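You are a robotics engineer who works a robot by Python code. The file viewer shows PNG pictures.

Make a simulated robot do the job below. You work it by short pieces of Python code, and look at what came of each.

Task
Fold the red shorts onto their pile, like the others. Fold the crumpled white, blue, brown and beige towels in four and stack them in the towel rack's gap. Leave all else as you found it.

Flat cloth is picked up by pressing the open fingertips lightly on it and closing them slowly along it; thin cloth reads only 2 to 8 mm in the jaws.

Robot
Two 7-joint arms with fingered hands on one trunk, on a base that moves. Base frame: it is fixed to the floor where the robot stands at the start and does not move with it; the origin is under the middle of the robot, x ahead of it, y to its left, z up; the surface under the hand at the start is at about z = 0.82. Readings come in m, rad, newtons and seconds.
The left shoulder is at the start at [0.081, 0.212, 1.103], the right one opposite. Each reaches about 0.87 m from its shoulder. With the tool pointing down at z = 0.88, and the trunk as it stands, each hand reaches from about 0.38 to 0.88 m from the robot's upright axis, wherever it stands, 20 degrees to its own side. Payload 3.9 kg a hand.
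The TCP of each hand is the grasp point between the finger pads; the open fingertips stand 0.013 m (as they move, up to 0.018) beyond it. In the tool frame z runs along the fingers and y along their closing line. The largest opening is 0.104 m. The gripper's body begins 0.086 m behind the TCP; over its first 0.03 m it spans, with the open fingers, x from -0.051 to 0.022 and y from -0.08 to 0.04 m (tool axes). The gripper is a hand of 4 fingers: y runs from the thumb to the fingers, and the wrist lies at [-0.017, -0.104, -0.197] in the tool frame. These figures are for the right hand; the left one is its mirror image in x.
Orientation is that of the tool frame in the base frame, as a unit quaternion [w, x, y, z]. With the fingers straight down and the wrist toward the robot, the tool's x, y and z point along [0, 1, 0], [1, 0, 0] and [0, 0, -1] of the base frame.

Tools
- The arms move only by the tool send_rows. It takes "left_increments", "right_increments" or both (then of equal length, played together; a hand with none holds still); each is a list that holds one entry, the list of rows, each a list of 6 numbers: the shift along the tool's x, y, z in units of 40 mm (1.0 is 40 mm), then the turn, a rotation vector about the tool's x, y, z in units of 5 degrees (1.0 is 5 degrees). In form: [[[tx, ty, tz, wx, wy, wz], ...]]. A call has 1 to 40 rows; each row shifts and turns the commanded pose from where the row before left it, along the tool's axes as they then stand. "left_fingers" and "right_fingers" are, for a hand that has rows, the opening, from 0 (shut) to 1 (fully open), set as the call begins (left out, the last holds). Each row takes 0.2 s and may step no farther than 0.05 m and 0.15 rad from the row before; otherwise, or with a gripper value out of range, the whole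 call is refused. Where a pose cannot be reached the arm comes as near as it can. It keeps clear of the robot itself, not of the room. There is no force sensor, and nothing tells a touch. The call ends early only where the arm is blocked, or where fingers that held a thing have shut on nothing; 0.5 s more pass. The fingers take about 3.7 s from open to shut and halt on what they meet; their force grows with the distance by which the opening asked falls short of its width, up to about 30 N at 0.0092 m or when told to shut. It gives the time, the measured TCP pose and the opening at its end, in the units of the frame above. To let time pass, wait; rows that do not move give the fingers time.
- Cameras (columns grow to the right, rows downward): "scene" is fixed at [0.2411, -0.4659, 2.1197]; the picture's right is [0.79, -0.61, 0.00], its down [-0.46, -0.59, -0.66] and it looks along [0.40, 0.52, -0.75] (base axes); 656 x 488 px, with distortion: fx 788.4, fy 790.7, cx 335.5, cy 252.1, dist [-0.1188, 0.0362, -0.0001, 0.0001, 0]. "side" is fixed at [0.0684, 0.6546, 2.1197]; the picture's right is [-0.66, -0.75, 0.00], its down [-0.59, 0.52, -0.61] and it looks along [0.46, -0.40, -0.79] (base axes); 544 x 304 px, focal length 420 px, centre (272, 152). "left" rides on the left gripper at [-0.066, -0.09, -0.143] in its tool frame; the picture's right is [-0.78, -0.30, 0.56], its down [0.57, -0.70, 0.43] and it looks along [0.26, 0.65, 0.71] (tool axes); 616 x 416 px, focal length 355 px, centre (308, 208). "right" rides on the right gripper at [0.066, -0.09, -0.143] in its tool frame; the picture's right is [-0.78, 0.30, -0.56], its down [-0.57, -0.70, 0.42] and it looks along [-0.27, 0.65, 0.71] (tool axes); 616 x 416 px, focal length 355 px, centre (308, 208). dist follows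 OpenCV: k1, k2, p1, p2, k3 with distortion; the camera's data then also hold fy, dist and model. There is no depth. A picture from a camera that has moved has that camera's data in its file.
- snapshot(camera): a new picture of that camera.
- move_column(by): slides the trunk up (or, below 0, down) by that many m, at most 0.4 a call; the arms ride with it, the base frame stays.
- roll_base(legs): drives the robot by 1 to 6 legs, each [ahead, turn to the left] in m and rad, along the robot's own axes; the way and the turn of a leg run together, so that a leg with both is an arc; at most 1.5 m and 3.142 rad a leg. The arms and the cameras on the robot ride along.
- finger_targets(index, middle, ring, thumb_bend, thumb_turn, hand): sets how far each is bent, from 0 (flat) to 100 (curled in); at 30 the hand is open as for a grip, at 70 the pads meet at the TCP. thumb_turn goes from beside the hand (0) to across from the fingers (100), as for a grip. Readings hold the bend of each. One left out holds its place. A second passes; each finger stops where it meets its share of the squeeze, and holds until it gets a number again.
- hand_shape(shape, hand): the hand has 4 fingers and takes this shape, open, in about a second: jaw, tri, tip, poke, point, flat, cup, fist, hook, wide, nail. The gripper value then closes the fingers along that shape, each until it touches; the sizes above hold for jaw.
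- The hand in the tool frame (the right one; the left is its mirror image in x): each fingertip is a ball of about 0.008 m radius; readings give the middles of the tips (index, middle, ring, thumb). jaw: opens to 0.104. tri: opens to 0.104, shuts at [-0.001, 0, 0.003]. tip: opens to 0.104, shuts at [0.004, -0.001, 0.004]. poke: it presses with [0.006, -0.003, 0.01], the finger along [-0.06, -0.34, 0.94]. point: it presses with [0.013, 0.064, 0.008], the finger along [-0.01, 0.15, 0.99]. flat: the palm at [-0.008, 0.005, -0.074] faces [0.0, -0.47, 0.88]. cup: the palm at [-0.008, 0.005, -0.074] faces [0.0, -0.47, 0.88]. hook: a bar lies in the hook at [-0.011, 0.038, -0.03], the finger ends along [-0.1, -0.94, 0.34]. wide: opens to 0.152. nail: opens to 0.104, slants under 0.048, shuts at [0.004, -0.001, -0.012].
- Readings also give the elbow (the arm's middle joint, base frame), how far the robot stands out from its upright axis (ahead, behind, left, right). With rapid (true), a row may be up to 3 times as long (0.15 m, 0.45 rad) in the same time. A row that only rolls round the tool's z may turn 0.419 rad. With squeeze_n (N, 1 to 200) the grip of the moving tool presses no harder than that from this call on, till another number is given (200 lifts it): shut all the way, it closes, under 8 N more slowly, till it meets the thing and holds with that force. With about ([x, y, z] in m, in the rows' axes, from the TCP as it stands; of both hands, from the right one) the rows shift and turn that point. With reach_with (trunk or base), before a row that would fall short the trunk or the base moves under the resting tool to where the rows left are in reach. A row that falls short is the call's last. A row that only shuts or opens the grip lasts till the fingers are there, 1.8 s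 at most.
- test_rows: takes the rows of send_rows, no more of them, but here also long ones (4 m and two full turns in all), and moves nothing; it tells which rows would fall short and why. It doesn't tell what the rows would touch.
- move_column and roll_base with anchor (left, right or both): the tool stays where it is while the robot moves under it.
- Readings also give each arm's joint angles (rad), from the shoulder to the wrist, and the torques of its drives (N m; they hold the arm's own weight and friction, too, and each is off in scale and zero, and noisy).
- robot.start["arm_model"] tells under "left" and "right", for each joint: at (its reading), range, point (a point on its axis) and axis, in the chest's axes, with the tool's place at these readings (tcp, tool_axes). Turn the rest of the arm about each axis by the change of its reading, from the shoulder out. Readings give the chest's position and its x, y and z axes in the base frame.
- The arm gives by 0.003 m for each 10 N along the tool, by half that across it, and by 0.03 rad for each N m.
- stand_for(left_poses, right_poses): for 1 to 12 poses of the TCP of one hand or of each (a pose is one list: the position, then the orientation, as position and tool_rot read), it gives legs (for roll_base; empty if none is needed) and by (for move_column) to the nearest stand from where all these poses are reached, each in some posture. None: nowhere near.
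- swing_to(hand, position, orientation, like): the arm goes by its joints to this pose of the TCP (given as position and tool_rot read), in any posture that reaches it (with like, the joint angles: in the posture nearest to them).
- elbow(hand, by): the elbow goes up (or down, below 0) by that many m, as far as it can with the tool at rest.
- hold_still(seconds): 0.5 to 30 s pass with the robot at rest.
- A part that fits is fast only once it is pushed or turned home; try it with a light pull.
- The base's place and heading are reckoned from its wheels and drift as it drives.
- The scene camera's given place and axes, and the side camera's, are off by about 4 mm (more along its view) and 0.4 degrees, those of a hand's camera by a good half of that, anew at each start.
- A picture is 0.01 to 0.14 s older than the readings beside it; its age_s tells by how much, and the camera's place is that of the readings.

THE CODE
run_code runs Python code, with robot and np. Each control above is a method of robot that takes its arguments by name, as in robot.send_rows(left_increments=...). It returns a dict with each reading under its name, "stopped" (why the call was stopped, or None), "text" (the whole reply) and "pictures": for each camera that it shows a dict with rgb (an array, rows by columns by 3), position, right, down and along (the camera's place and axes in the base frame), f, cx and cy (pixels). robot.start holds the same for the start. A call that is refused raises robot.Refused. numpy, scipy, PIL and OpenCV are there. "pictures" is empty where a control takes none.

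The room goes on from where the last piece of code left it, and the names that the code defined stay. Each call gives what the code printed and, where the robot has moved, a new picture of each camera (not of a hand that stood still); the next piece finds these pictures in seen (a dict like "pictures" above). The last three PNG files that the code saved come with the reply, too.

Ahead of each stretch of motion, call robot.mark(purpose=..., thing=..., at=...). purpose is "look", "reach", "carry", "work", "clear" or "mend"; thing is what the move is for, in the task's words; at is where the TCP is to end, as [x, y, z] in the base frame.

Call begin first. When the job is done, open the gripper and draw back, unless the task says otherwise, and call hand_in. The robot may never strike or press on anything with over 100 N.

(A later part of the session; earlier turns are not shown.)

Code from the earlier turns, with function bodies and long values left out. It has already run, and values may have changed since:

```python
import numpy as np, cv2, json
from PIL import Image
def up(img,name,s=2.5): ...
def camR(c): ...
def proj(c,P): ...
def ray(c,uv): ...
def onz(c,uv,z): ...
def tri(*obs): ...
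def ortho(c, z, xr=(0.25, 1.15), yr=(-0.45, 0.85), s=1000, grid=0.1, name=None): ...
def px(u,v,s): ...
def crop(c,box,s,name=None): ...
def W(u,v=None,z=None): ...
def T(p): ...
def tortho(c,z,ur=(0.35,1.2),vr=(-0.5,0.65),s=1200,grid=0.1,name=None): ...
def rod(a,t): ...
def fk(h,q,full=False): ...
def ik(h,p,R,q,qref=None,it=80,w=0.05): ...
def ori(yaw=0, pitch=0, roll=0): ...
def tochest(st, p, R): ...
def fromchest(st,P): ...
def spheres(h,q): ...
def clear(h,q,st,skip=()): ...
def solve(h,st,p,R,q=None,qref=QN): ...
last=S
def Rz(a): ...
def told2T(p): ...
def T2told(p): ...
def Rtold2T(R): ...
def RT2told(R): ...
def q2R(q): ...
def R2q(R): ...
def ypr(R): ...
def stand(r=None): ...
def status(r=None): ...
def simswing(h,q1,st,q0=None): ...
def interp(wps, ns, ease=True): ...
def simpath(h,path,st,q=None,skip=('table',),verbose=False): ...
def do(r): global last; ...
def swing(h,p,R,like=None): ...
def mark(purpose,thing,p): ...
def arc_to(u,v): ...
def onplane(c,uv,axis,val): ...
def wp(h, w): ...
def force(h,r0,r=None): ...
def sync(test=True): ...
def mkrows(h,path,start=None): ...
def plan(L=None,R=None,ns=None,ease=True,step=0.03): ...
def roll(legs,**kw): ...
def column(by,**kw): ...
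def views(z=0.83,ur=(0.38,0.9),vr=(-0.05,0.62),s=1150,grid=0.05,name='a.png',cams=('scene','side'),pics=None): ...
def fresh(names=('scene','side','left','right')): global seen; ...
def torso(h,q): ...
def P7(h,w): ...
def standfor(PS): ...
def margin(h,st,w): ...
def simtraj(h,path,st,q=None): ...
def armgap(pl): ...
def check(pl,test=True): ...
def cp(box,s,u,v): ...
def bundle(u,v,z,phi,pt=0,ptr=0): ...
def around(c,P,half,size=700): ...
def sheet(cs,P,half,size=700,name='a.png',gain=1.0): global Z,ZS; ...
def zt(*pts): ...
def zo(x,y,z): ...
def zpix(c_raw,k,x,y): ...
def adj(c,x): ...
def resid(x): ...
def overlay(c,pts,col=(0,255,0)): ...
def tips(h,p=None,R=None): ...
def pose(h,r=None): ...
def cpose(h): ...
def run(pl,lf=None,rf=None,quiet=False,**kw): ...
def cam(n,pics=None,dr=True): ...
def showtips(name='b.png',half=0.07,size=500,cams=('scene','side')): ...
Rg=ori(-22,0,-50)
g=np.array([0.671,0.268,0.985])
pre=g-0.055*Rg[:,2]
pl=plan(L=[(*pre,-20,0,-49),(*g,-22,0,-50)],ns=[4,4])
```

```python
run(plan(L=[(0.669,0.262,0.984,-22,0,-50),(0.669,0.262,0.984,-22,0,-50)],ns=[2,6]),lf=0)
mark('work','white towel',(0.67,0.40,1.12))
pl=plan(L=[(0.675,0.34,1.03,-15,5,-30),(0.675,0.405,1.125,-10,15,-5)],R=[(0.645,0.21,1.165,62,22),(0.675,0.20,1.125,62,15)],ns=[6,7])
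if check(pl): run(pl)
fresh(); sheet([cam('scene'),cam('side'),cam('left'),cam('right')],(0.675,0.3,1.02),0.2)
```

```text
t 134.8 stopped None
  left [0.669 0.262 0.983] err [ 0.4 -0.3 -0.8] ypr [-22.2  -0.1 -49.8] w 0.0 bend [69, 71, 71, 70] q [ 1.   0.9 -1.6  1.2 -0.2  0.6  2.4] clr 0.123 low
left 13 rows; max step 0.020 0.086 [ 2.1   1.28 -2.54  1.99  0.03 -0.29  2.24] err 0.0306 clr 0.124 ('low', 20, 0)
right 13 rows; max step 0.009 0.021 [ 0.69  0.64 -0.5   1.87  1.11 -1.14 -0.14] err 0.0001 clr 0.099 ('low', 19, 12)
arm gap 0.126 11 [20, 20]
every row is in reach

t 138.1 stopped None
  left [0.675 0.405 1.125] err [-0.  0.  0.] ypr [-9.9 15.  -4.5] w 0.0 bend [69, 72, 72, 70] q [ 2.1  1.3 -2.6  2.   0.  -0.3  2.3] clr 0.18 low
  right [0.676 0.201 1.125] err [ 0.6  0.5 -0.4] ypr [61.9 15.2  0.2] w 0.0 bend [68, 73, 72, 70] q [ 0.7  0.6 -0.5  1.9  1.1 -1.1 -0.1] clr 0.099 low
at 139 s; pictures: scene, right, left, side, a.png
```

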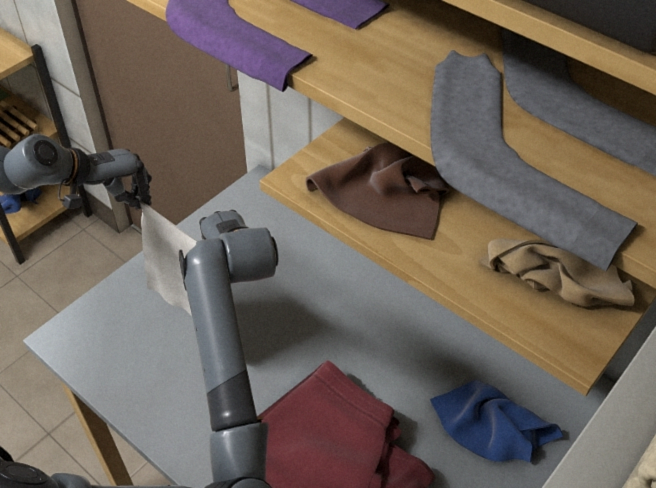

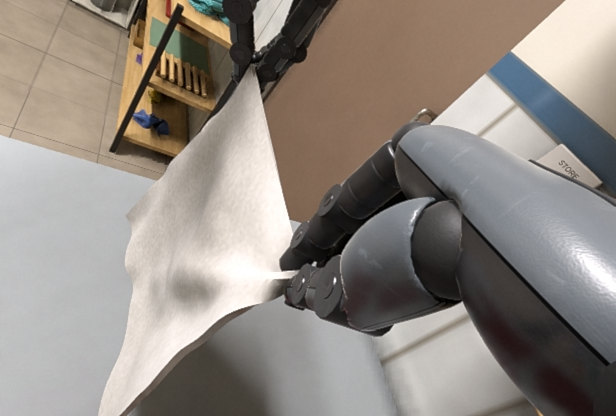

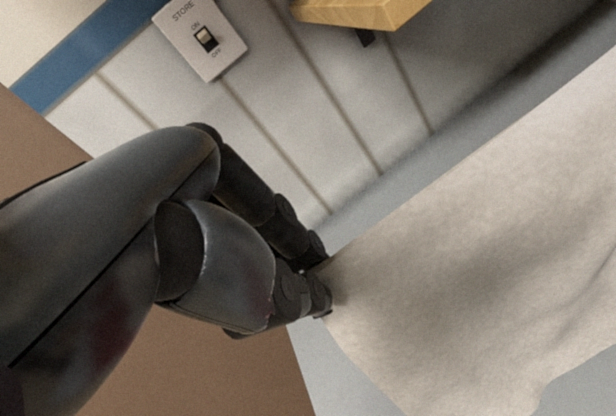

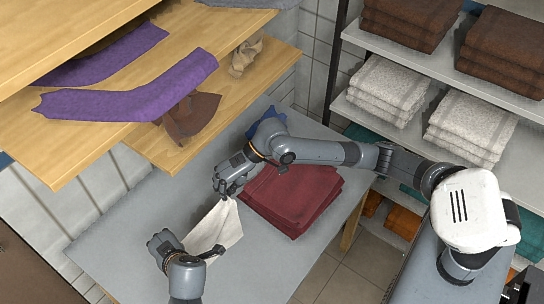

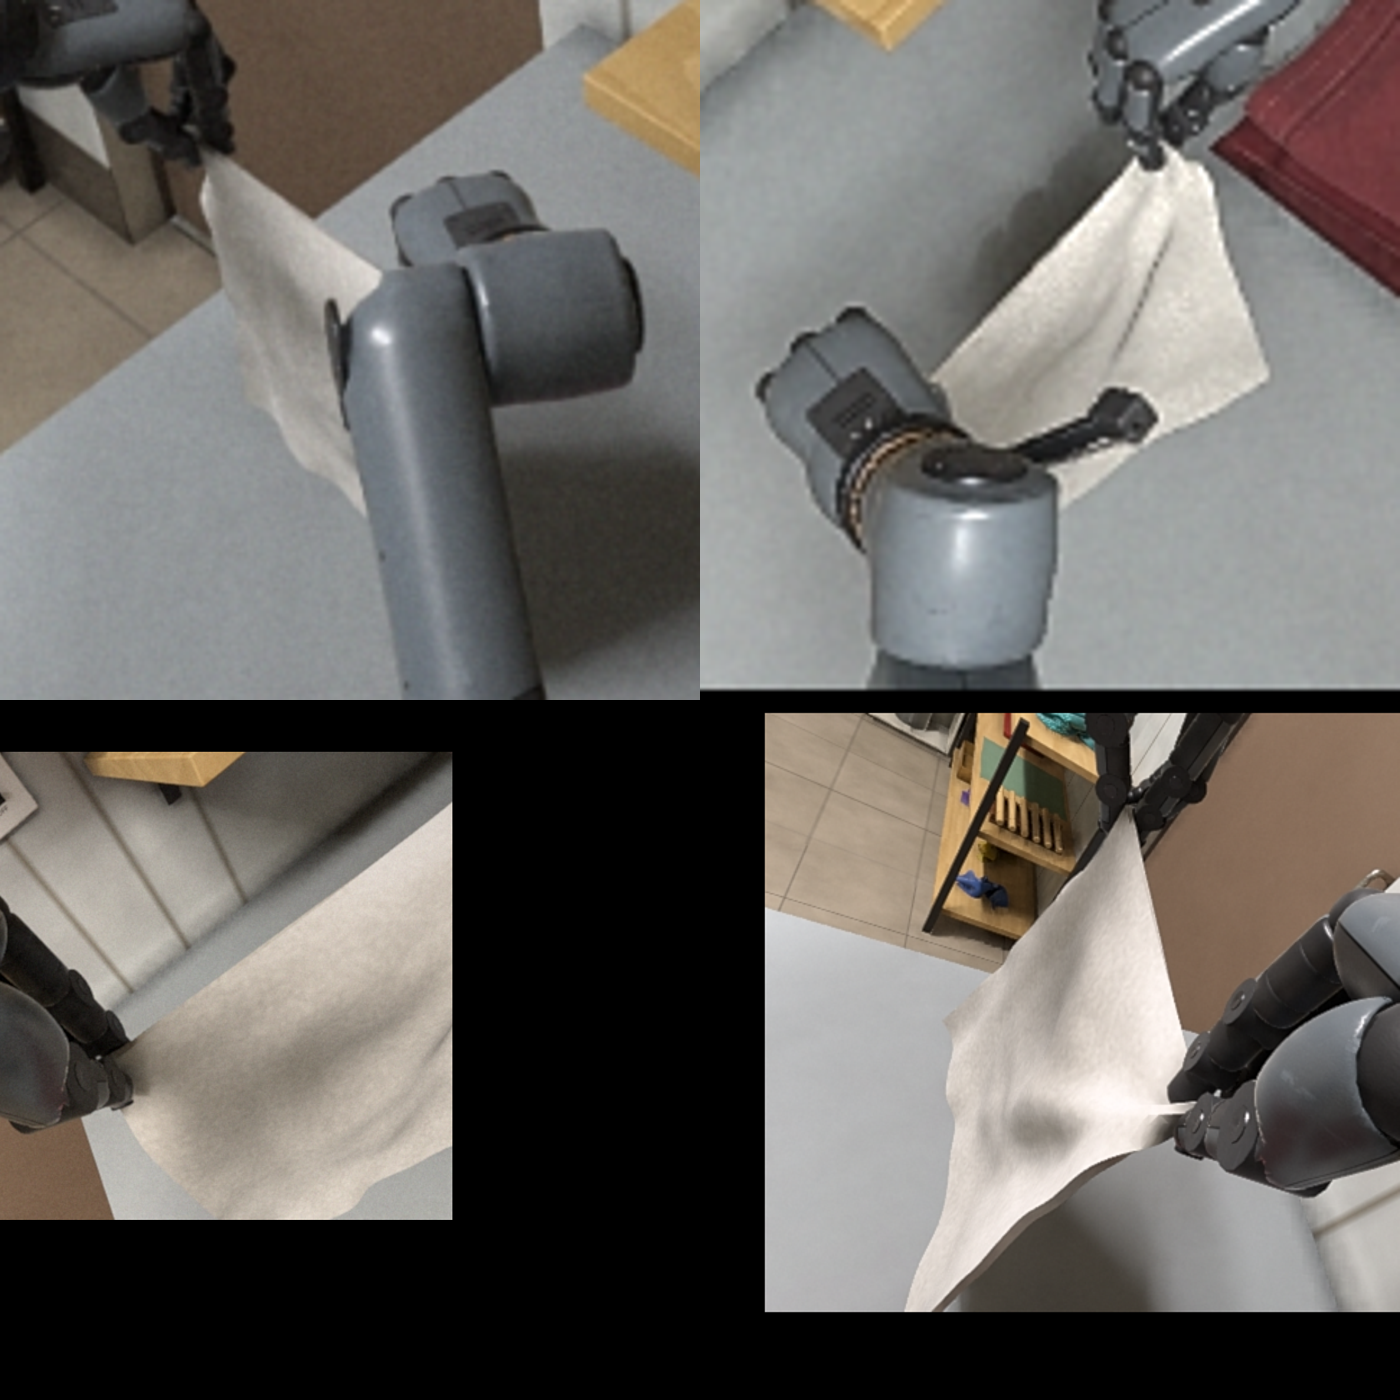

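```python
print('BL',zt((245,395),(945,1022)))
print('BR',onplane(Z[1],(1268-700,377),0,0.66),onplane(Z[1],(1268-700,377),0,0.68),onplane(Z[1],(1268-700,377),0,0.64))
print('left elbow',told2T(last['left_elbow']),'right',told2T(last['right_elbow']))
def two(u,z,vl,vr,pt=15,yl=-10,yr=45,rl=0): return (u,vl,z,yl,pt,rl),(u,vr,z,yr,pt)
ws=[two(0.74,1.10,0.425,0.22,18,-10,55),two(0.71,1.05,0.425,0.22,20,-10,50),two(0.62,0.965,0.425,0.22,20,-10,50),two(0.565,0.915,0.425,0.22,15,-10,50)]
pl=plan(L=[w[0] for w in ws],R=[w[1] for w in ws],ns=[4,3,5,4]); check(pl)
```

```text
BL (array([0.642, 0.373, 0.946]), array([0.007, 0.007]))
BR [0.66  0.147 0.755] [0.68  0.126 0.695] [0.64  0.168 0.815]
left elbow [0.293 0.621 1.479] right [ 0.364 -0.147  1.155]
left 16 rows; max step 0.027 0.032 [ 1.4   1.24 -2.34  1.97 -0.55 -0.71  2.45] err 0.0001 clr 0.156 ('low', 20, 3)
right 16 rows; max step 0.027 0.039 [ 0.14  0.49 -0.75  1.96  0.39 -0.79  0.08] err 0.0001 clr 0.032 ('low', 19, 3)
arm gap 0.138 15 [20, 20]
every row is in reach
at 141 s; pictures: scene, side
```

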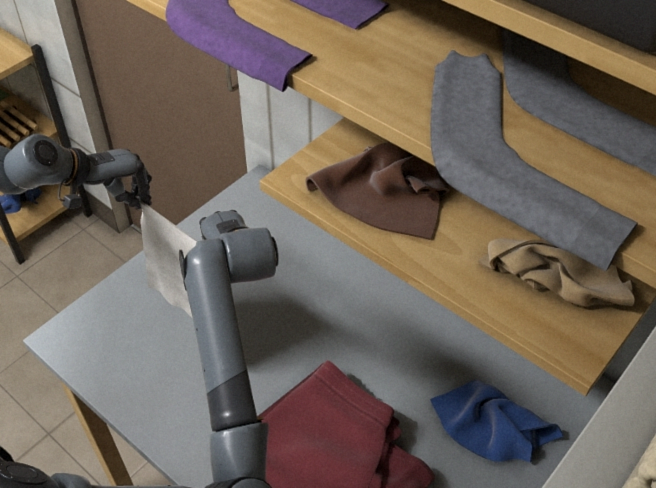

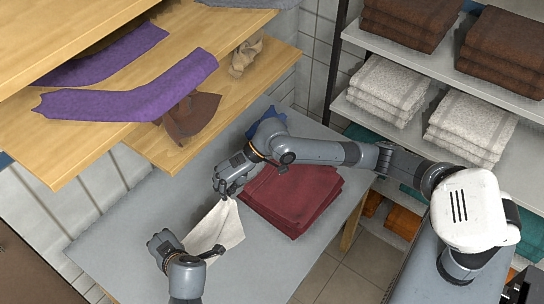

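```python
mark('work','white towel',(0.53,0.425,0.91))
ws=[two(0.74,1.105,0.425,0.22,18,-10,55),two(0.725,1.062,0.425,0.22,20,-10,52),two(0.66,1.03,0.425,0.22,22,-10,50),two(0.575,0.95,0.425,0.22,20,-10,50),two(0.525,0.905,0.425,0.22,15,-10,50)]
pl=plan(L=[w[0] for w in ws],R=[w[1] for w in ws],ns=[4,3,4,5,4])
if check(pl): run(pl)
fresh(); views(z=0.827,ur=(0.42,0.85),vr=(0.08,0.56),s=1500,cams=('scene','side','left','right'))
```

```text
left 20 rows; max step 0.025 0.032 [ 1.36  1.27 -2.38  2.04 -0.62 -0.79  2.46] err 0.0001 clr 0.157 ('low', 20, 3)
right 20 rows; max step 0.025 0.039 [ 0.02  0.49 -0.77  2.04  0.29 -0.78  0.09] err 0.0001 clr 0.033 ('low', 19, 4)
arm gap 0.138 19 [20, 20]
every row is in reach

t 145.7 stopped None
  left [0.525 0.424 0.905] err [ 0.3 -0.6 -0.1] ypr [-9.8 14.9  0.1] w 0.0 bend [69, 72, 72, 70] q [ 1.2  1.3 -2.1  2.  -0.6 -0.7  2.3] clr 0.332 low
  right [0.525 0.221 0.905] err [0.1 0.5 0.3] ypr [50.  15.1 -0.1] w 0.0 bend [68, 73, 72, 70] q [ 0.   0.5 -0.8  2.   0.3 -0.8  0.1] clr 0.281 low
at 146 s; pictures: scene, right, left, side, a.png
```

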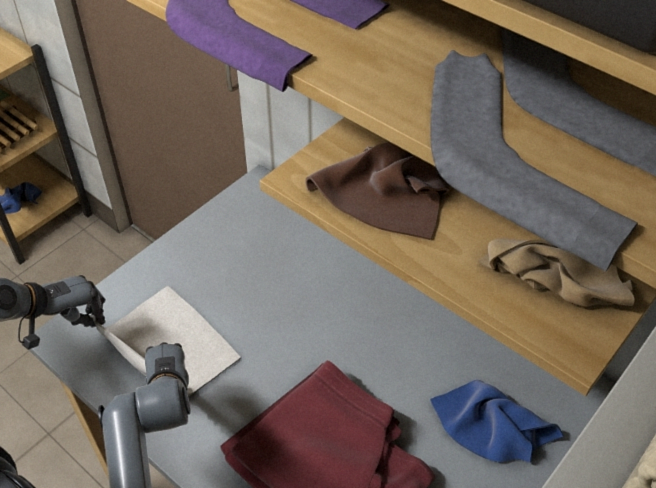

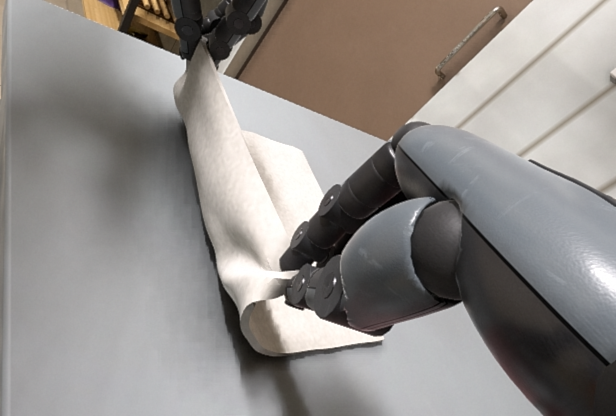

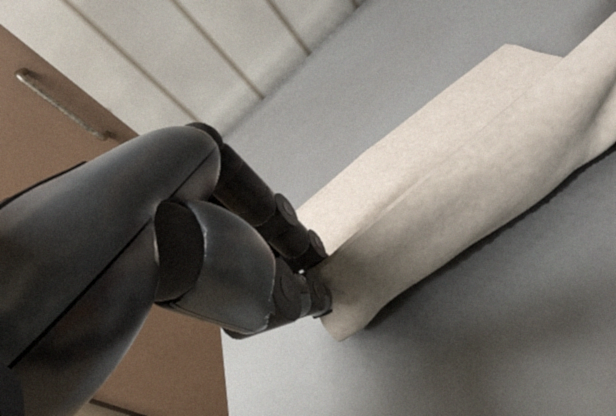

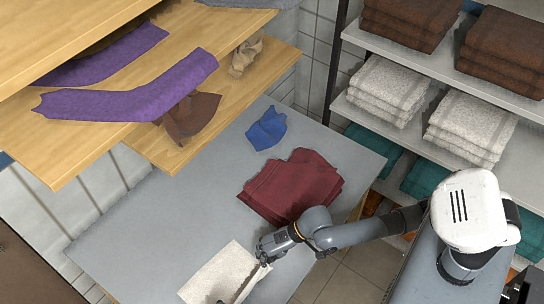

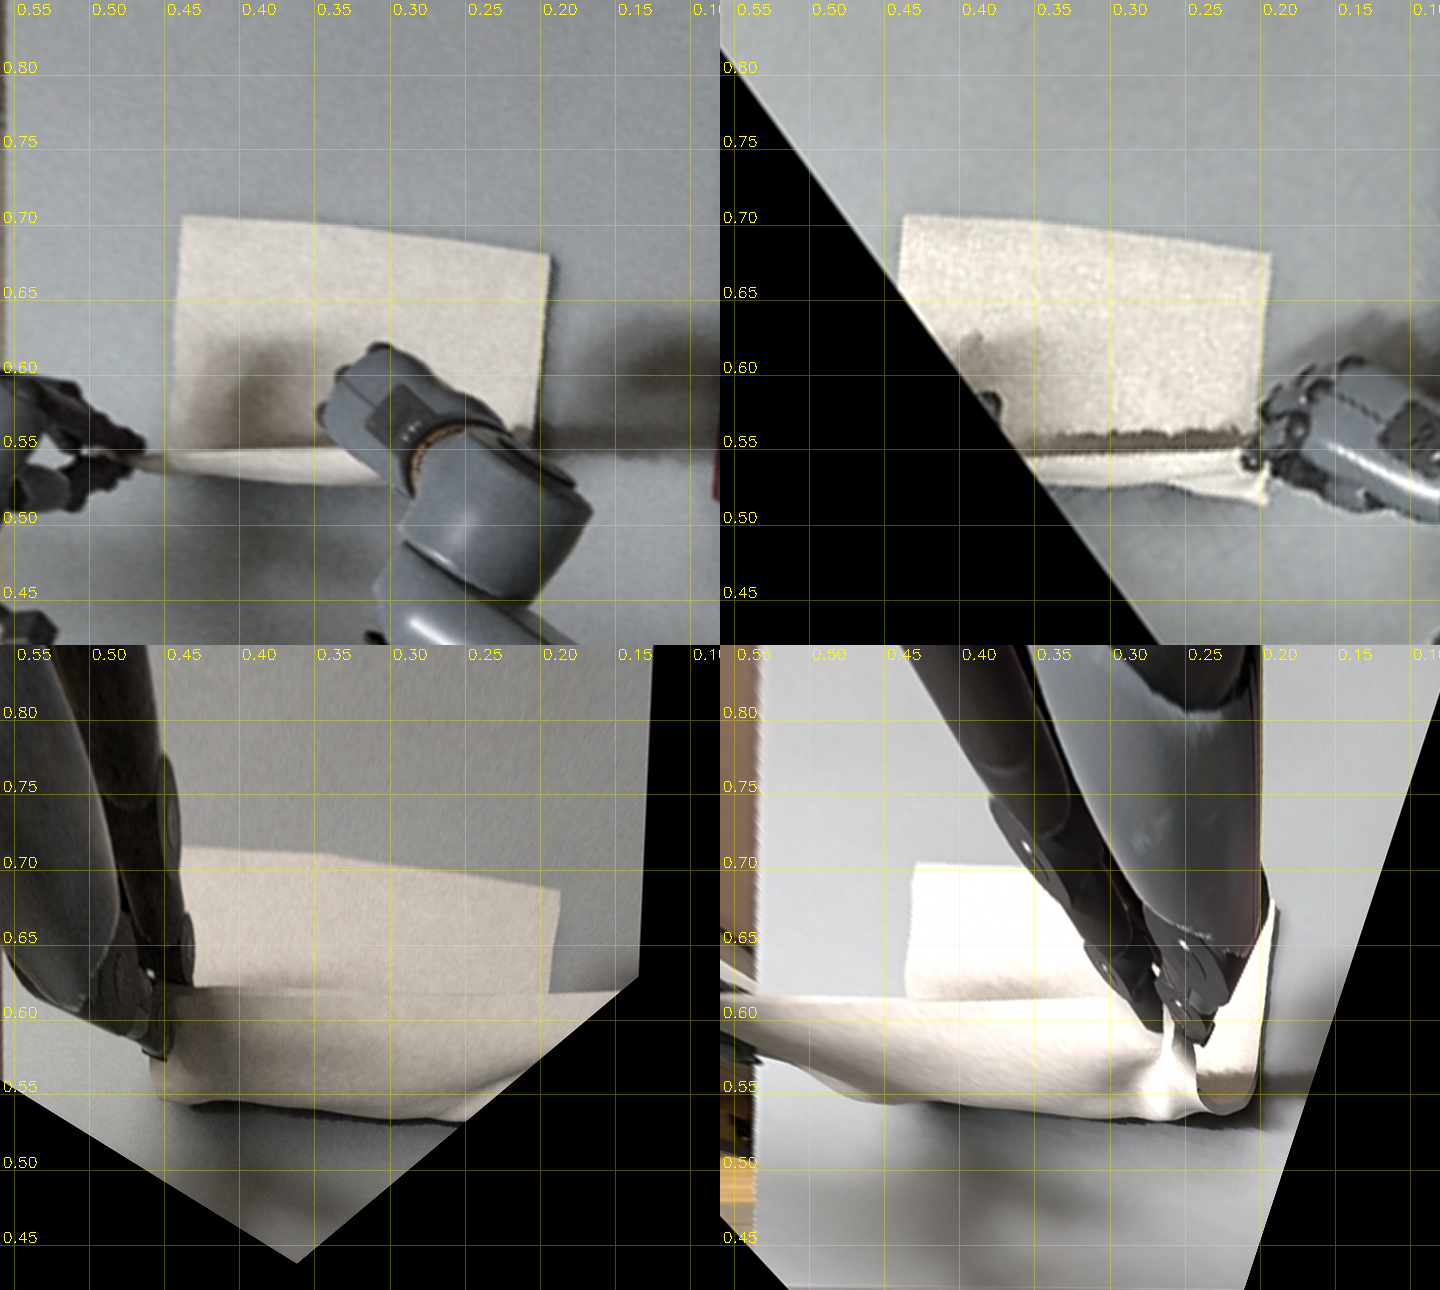

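```python
mark('work','white towel',(0.69,0.425,0.853))
pl=plan(L=[(0.62,0.427,0.905,-8,5),(0.69,0.425,0.856,-6,-8)],R=[(0.605,0.223,0.905,50,5),(0.668,0.221,0.854,50,-8)],ns=[4,5])
if check(pl): run(pl)
fresh(); views(z=0.835,ur=(0.5,0.8),vr=(0.14,0.5),s=2000,grid=0.02,cams=('scene','side','left','right'))
```

```text
left 9 rows; max step 0.028 0.056 [ 1.54  0.71 -2.47  1.39  0.58 -0.18  1.93] err 0.0001 clr 0.228 ('low', 15, 8)
right 9 rows; max step 0.023 0.055 [ 0.63  0.28 -0.8   1.28  0.66 -1.02 -0.02] err 0.0 clr 0.144 ('low', 15, 8)
arm gap 0.106 8 [21, 21]
every row is in reach

t 147.9 stopped None
  left [0.69  0.424 0.856] err [ 0.2 -1.  -0.3] ypr [-6.  -8.   0.1] w 0.0 bend [69, 72, 72, 70] q [ 1.5  0.7 -2.4  1.4  0.8 -0.2  1.7] clr 0.228 low
  right [0.669 0.222 0.856] err [1.3 0.9 1.6] ypr [50.  -7.7  0.2] w 0.0 bend [67, 73, 72, 70] q [ 0.6  0.3 -0.8  1.3  0.7 -1.  -0. ] clr 0.143 low
at 148 s; pictures: scene, right, left, side, a.png
```

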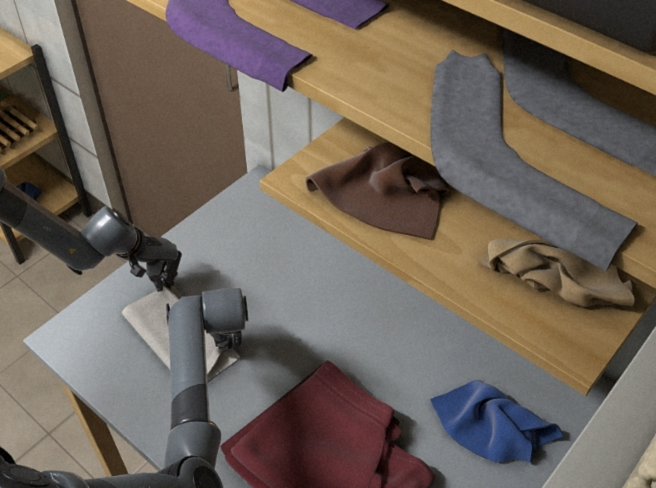

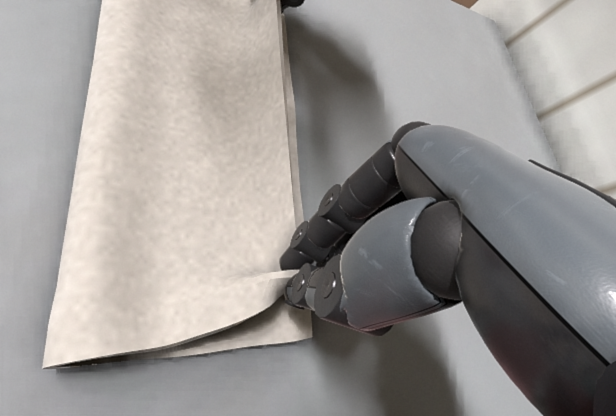

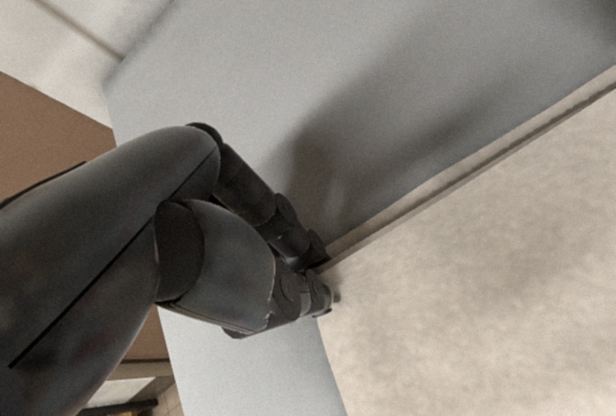

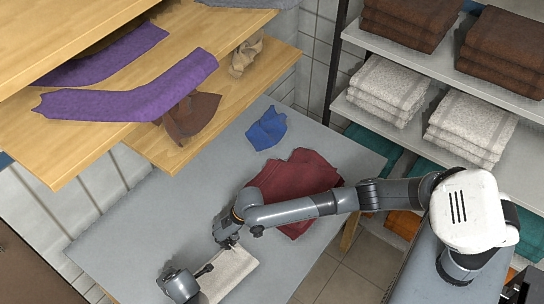

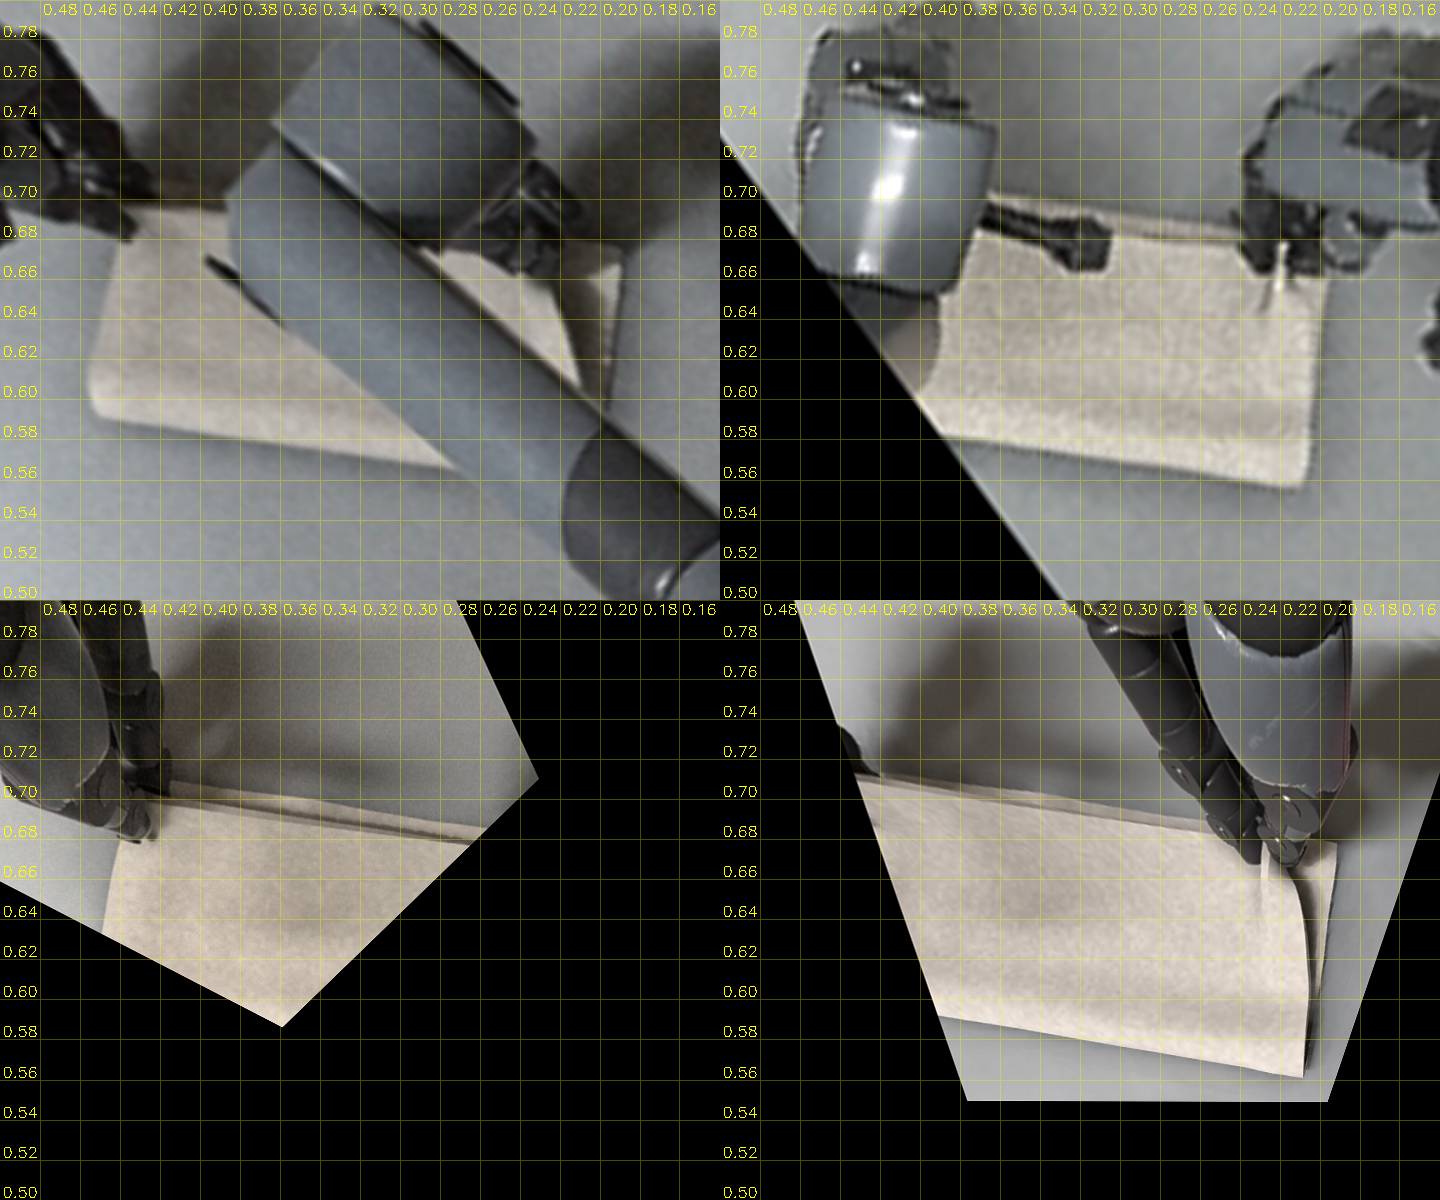

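```python
run(plan(L=[(0.699,0.424,0.852,-6,-8)],R=[(0.676,0.221,0.851,50,-8)],ns=[2]),quiet=True)
mark('clear','white towel',(0.70,0.43,0.90))
run(plan(L=[(0.703,0.426,0.855,-6,-8),(0.70,0.44,0.90,-5,-3)],R=[(0.676,0.217,0.854,50,-8),(0.665,0.215,0.90,55,-3)],ns=[4,3]),lf=0.4,rf=0.4,quiet=True)
mark('reach','white towel',(0.635,0.32,0.835))
pl=plan(L=[(0.60,0.52,0.97,5,5)],R=[(0.63,0.26,0.90,83,0)],ns=[7])
if check(pl): run(pl,rf=0.5)
fresh(); views(z=0.832,ur=(0.5,0.8),vr=(0.14,0.5),s=2000,grid=0.02,cams=('scene','side','left','right'))
```

```text
left 7 rows; max step 0.027 0.041 [ 1.3   1.5  -2.01  2.05  0.18 -0.6   1.82] err 0.0 clr 0.238 ('low', 18, 0)
right 7 rows; max step 0.011 0.091 [ 0.68  0.36 -0.79  1.42  1.09 -1.09 -0.62] err 0.0002 clr 0.134 ('low', 15, 6)
arm gap 0.126 0 [21, 20]
every row is in reach

t 152.3 stopped None
  left [0.6  0.52 0.97] err [ 0.3 -0.3 -0.1] ypr [5.1 5.1 0.1] w 0.0421 bend [54, 54, 54, 53] q [ 1.3  1.5 -2.   2.   0.2 -0.6  1.8] clr 0.316 low
  right [0.63 0.26 0.9 ] err [0.5 0.4 0.2] ypr [83.1  0.1 -0.3] w 0.0511 bend [50, 50, 50, 51] q [ 0.7  0.4 -0.8  1.4  1.1 -1.1 -0.6] clr 0.134 low
at 152 s; pictures: scene, right, left, side, a.png
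```

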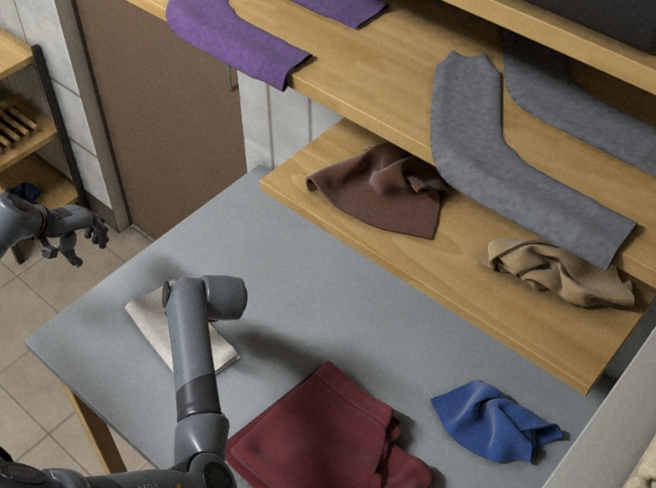

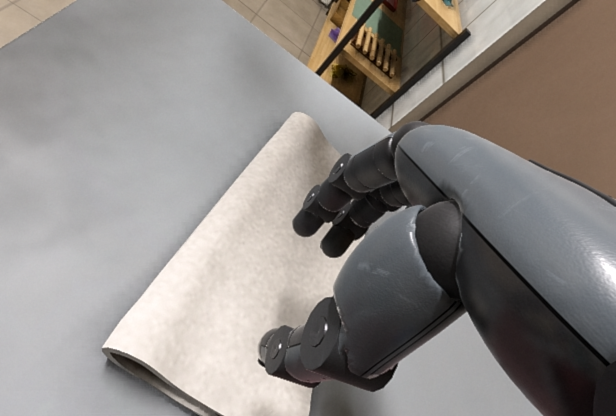

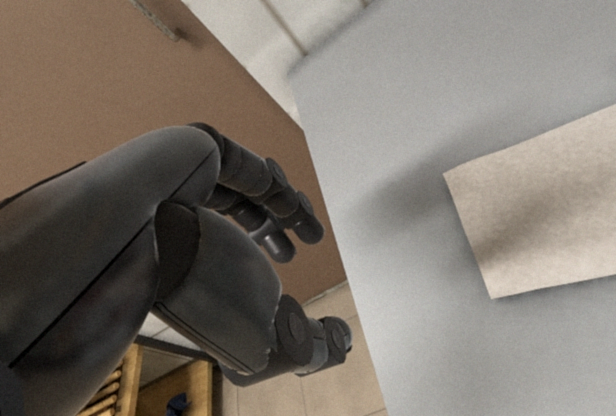

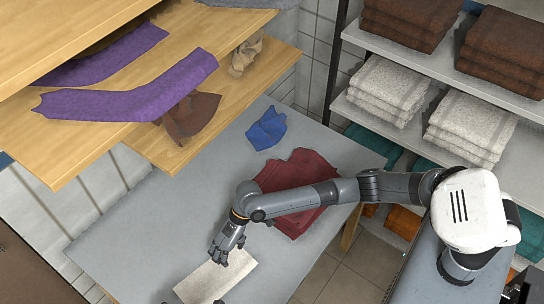

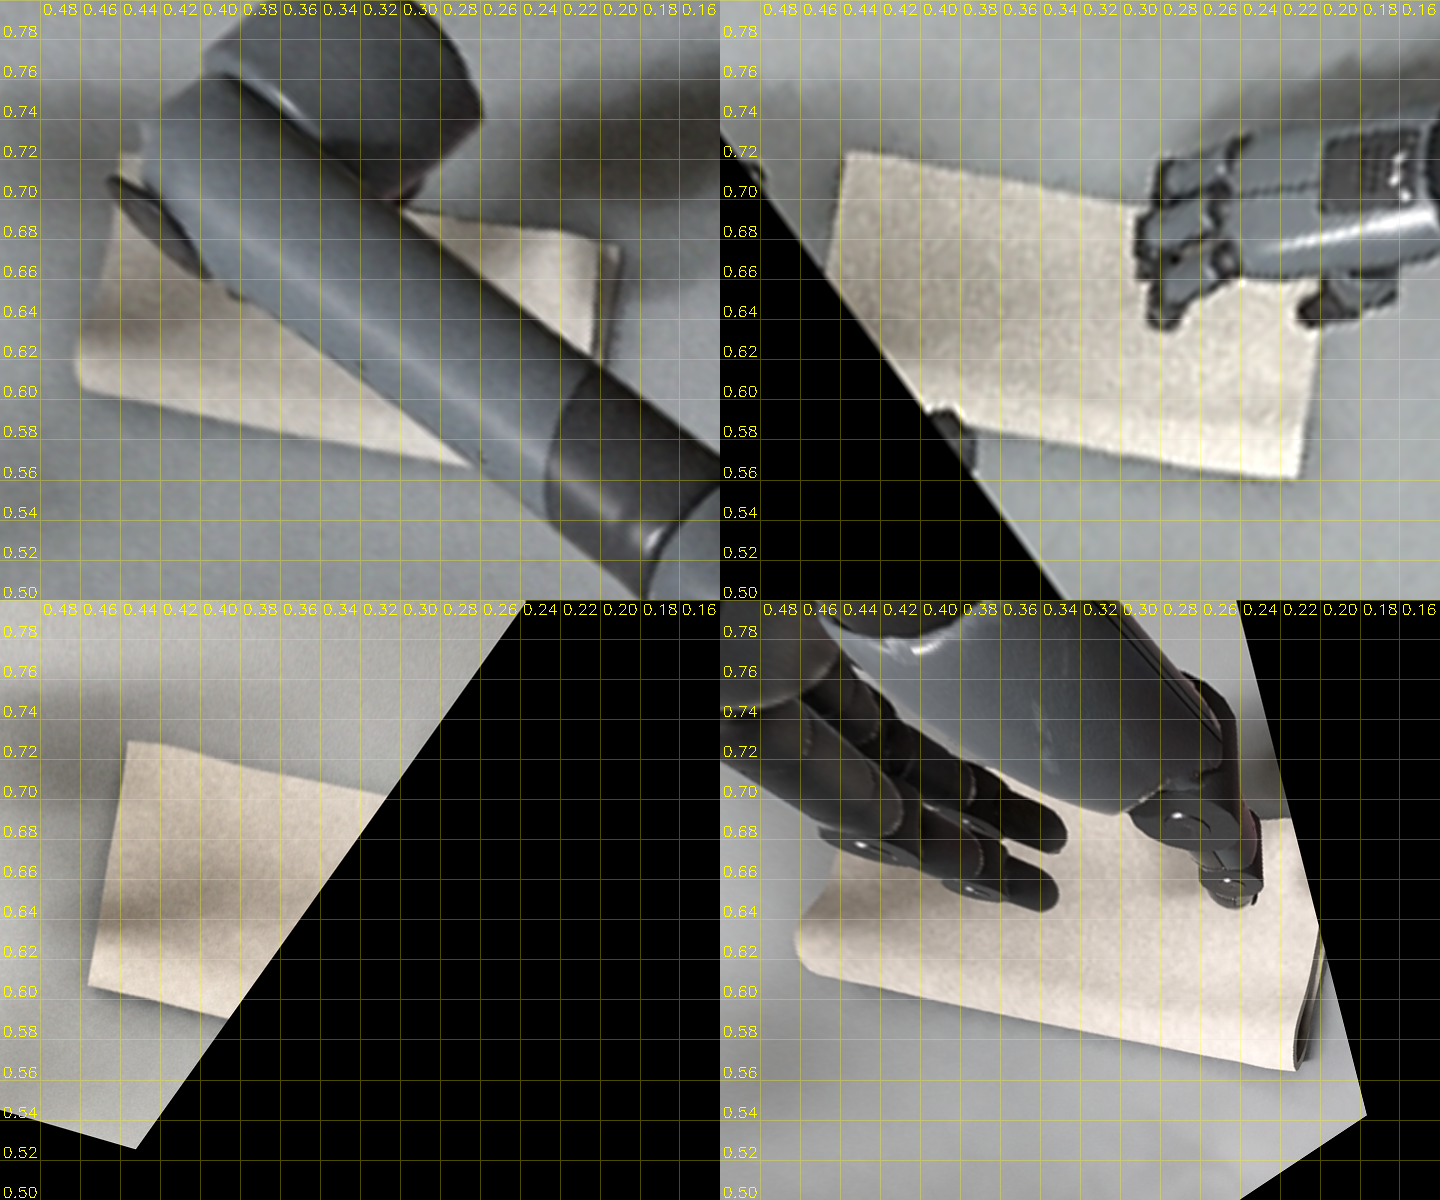

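```python
def pinch(h,p,yaw,z,shift=0.0,n=10,pitch=0,quiet=False):
    # close along the cloth; shift moves the TCP along the closing line (+ toward the fingers)
    d=Rz(yaw)@np.array([shift,0,0]); w=lambda f:(p[0]+d[0]*f,p[1]+d[1]*f,z,yaw,pitch)
    return [w(0.1),w(1),w(1)],[1,n-3,2]
c=(0.640,0.3245)
run(plan(R=[(0.638,0.318,0.875,79.5),(*c,0.8335,79.5)],ns=[3,4]))
mark('work','white towel',(*c,0.96))
ws,ns=pinch('right',c,79.5,0.8335,0,11); run(plan(R=ws,ns=ns,ease=False),rf=0)
run(plan(R=[(*c,0.89,79.5,5),(0.63,0.31,0.965,79.5,20)],ns=[4,5]))
fresh(); sheet([cam('scene'),cam('side'),cam('left'),cam('right')],(0.63,0.31,0.92),0.11)
```

```text
t 154.2 stopped None
  right [0.64  0.325 0.837] err [0.4 0.7 3.4] ypr [79.8  0.2 -0. ] w 0.0515 bend [50, 51, 50, 50] q [ 0.8  0.1 -0.9  1.   1.1 -0.9 -0.7] clr 0.156 low
t 158.7 stopped None
  right [0.641 0.327 0.837] err [1.  2.2 3.9] ypr [79.8  0.3 -0.1] w 0.0 bend [69, 70, 71, 66] q [ 0.8  0.1 -0.9  1.   1.1 -0.9 -0.7] clr 0.156 low
t 161.0 stopped None
  right [0.63  0.311 0.965] err [0.4 0.6 0.4] ypr [79.5 20.  -0.1] w 0.0 bend [68, 69, 71, 67] q [ 0.6  0.4 -0.7  1.6  1.2 -0.9 -0.6] clr 0.148 low
at 162 s; pictures: scene, right, side, a.png
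```

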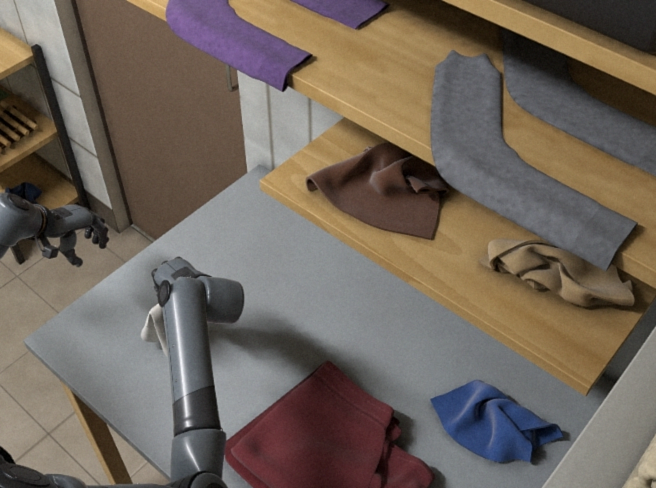

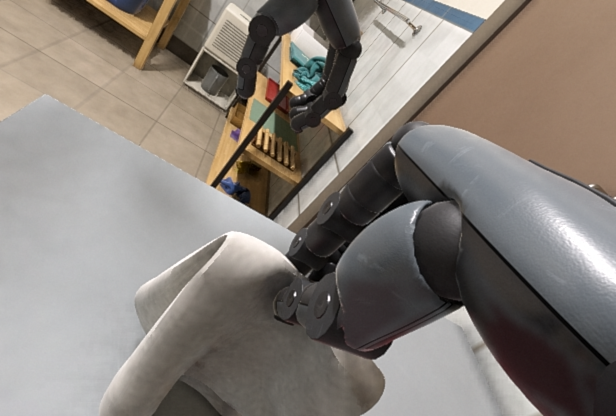

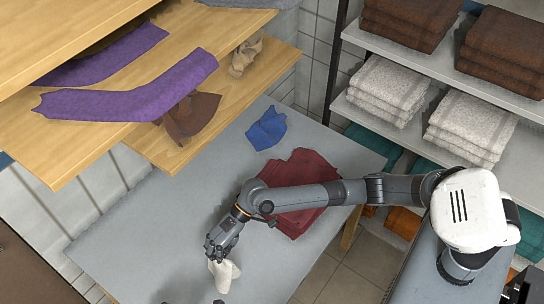

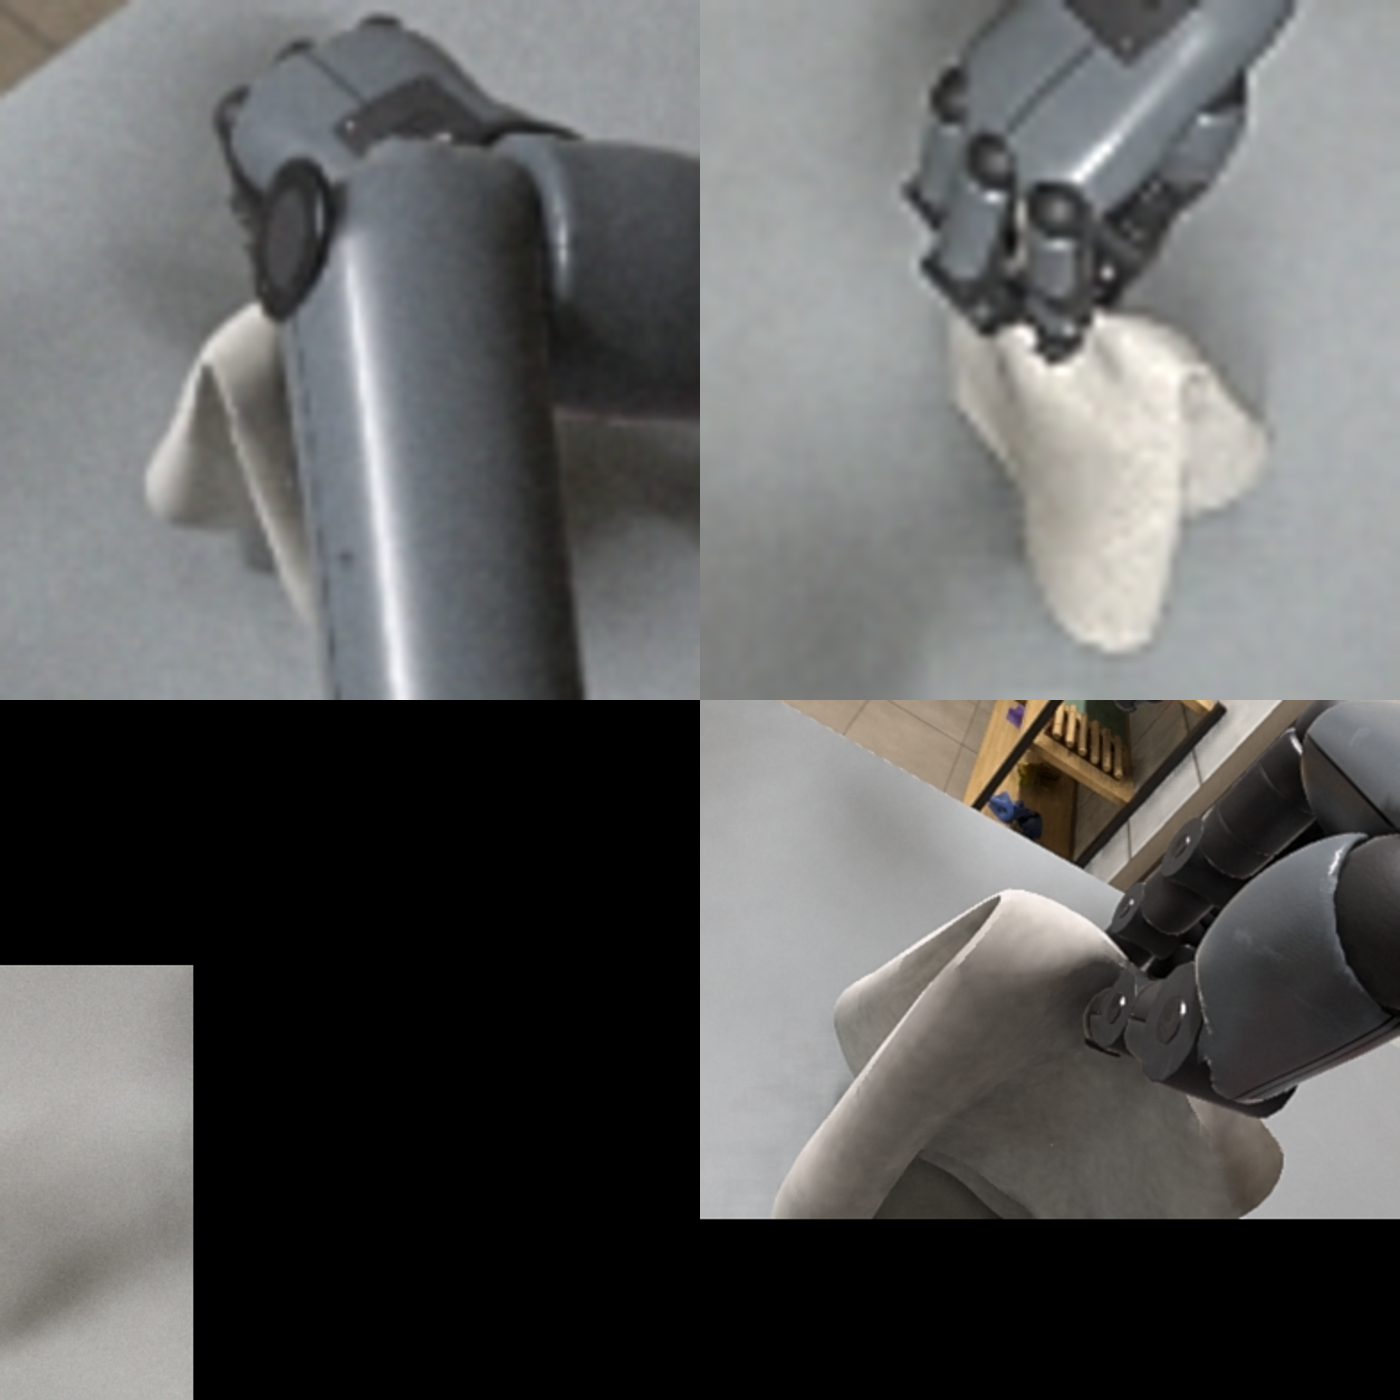

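```python
mark('mend','white towel',(*c,0.845))
run(plan(R=[(c[0]+0.004,c[1],0.895,79.5,5),(*c,0.848,79.5,0)],ns=[6,4]))
fresh(); sheet([cam('scene'),cam('side'),cam('left'),cam('right')],(0.63,0.32,0.84),0.15)
```

```text
t 164.1 stopped None
  right [0.641 0.325 0.853] err [1.5 0.7 5.4] ypr [79.3  0.1 -0.2] w 0.0 bend [69, 70, 72, 67] q [ 0.8  0.1 -0.9  1.1  1.1 -0.9 -0.6] clr 0.147 low
at 164 s; pictures: scene, right, side, a.png
```

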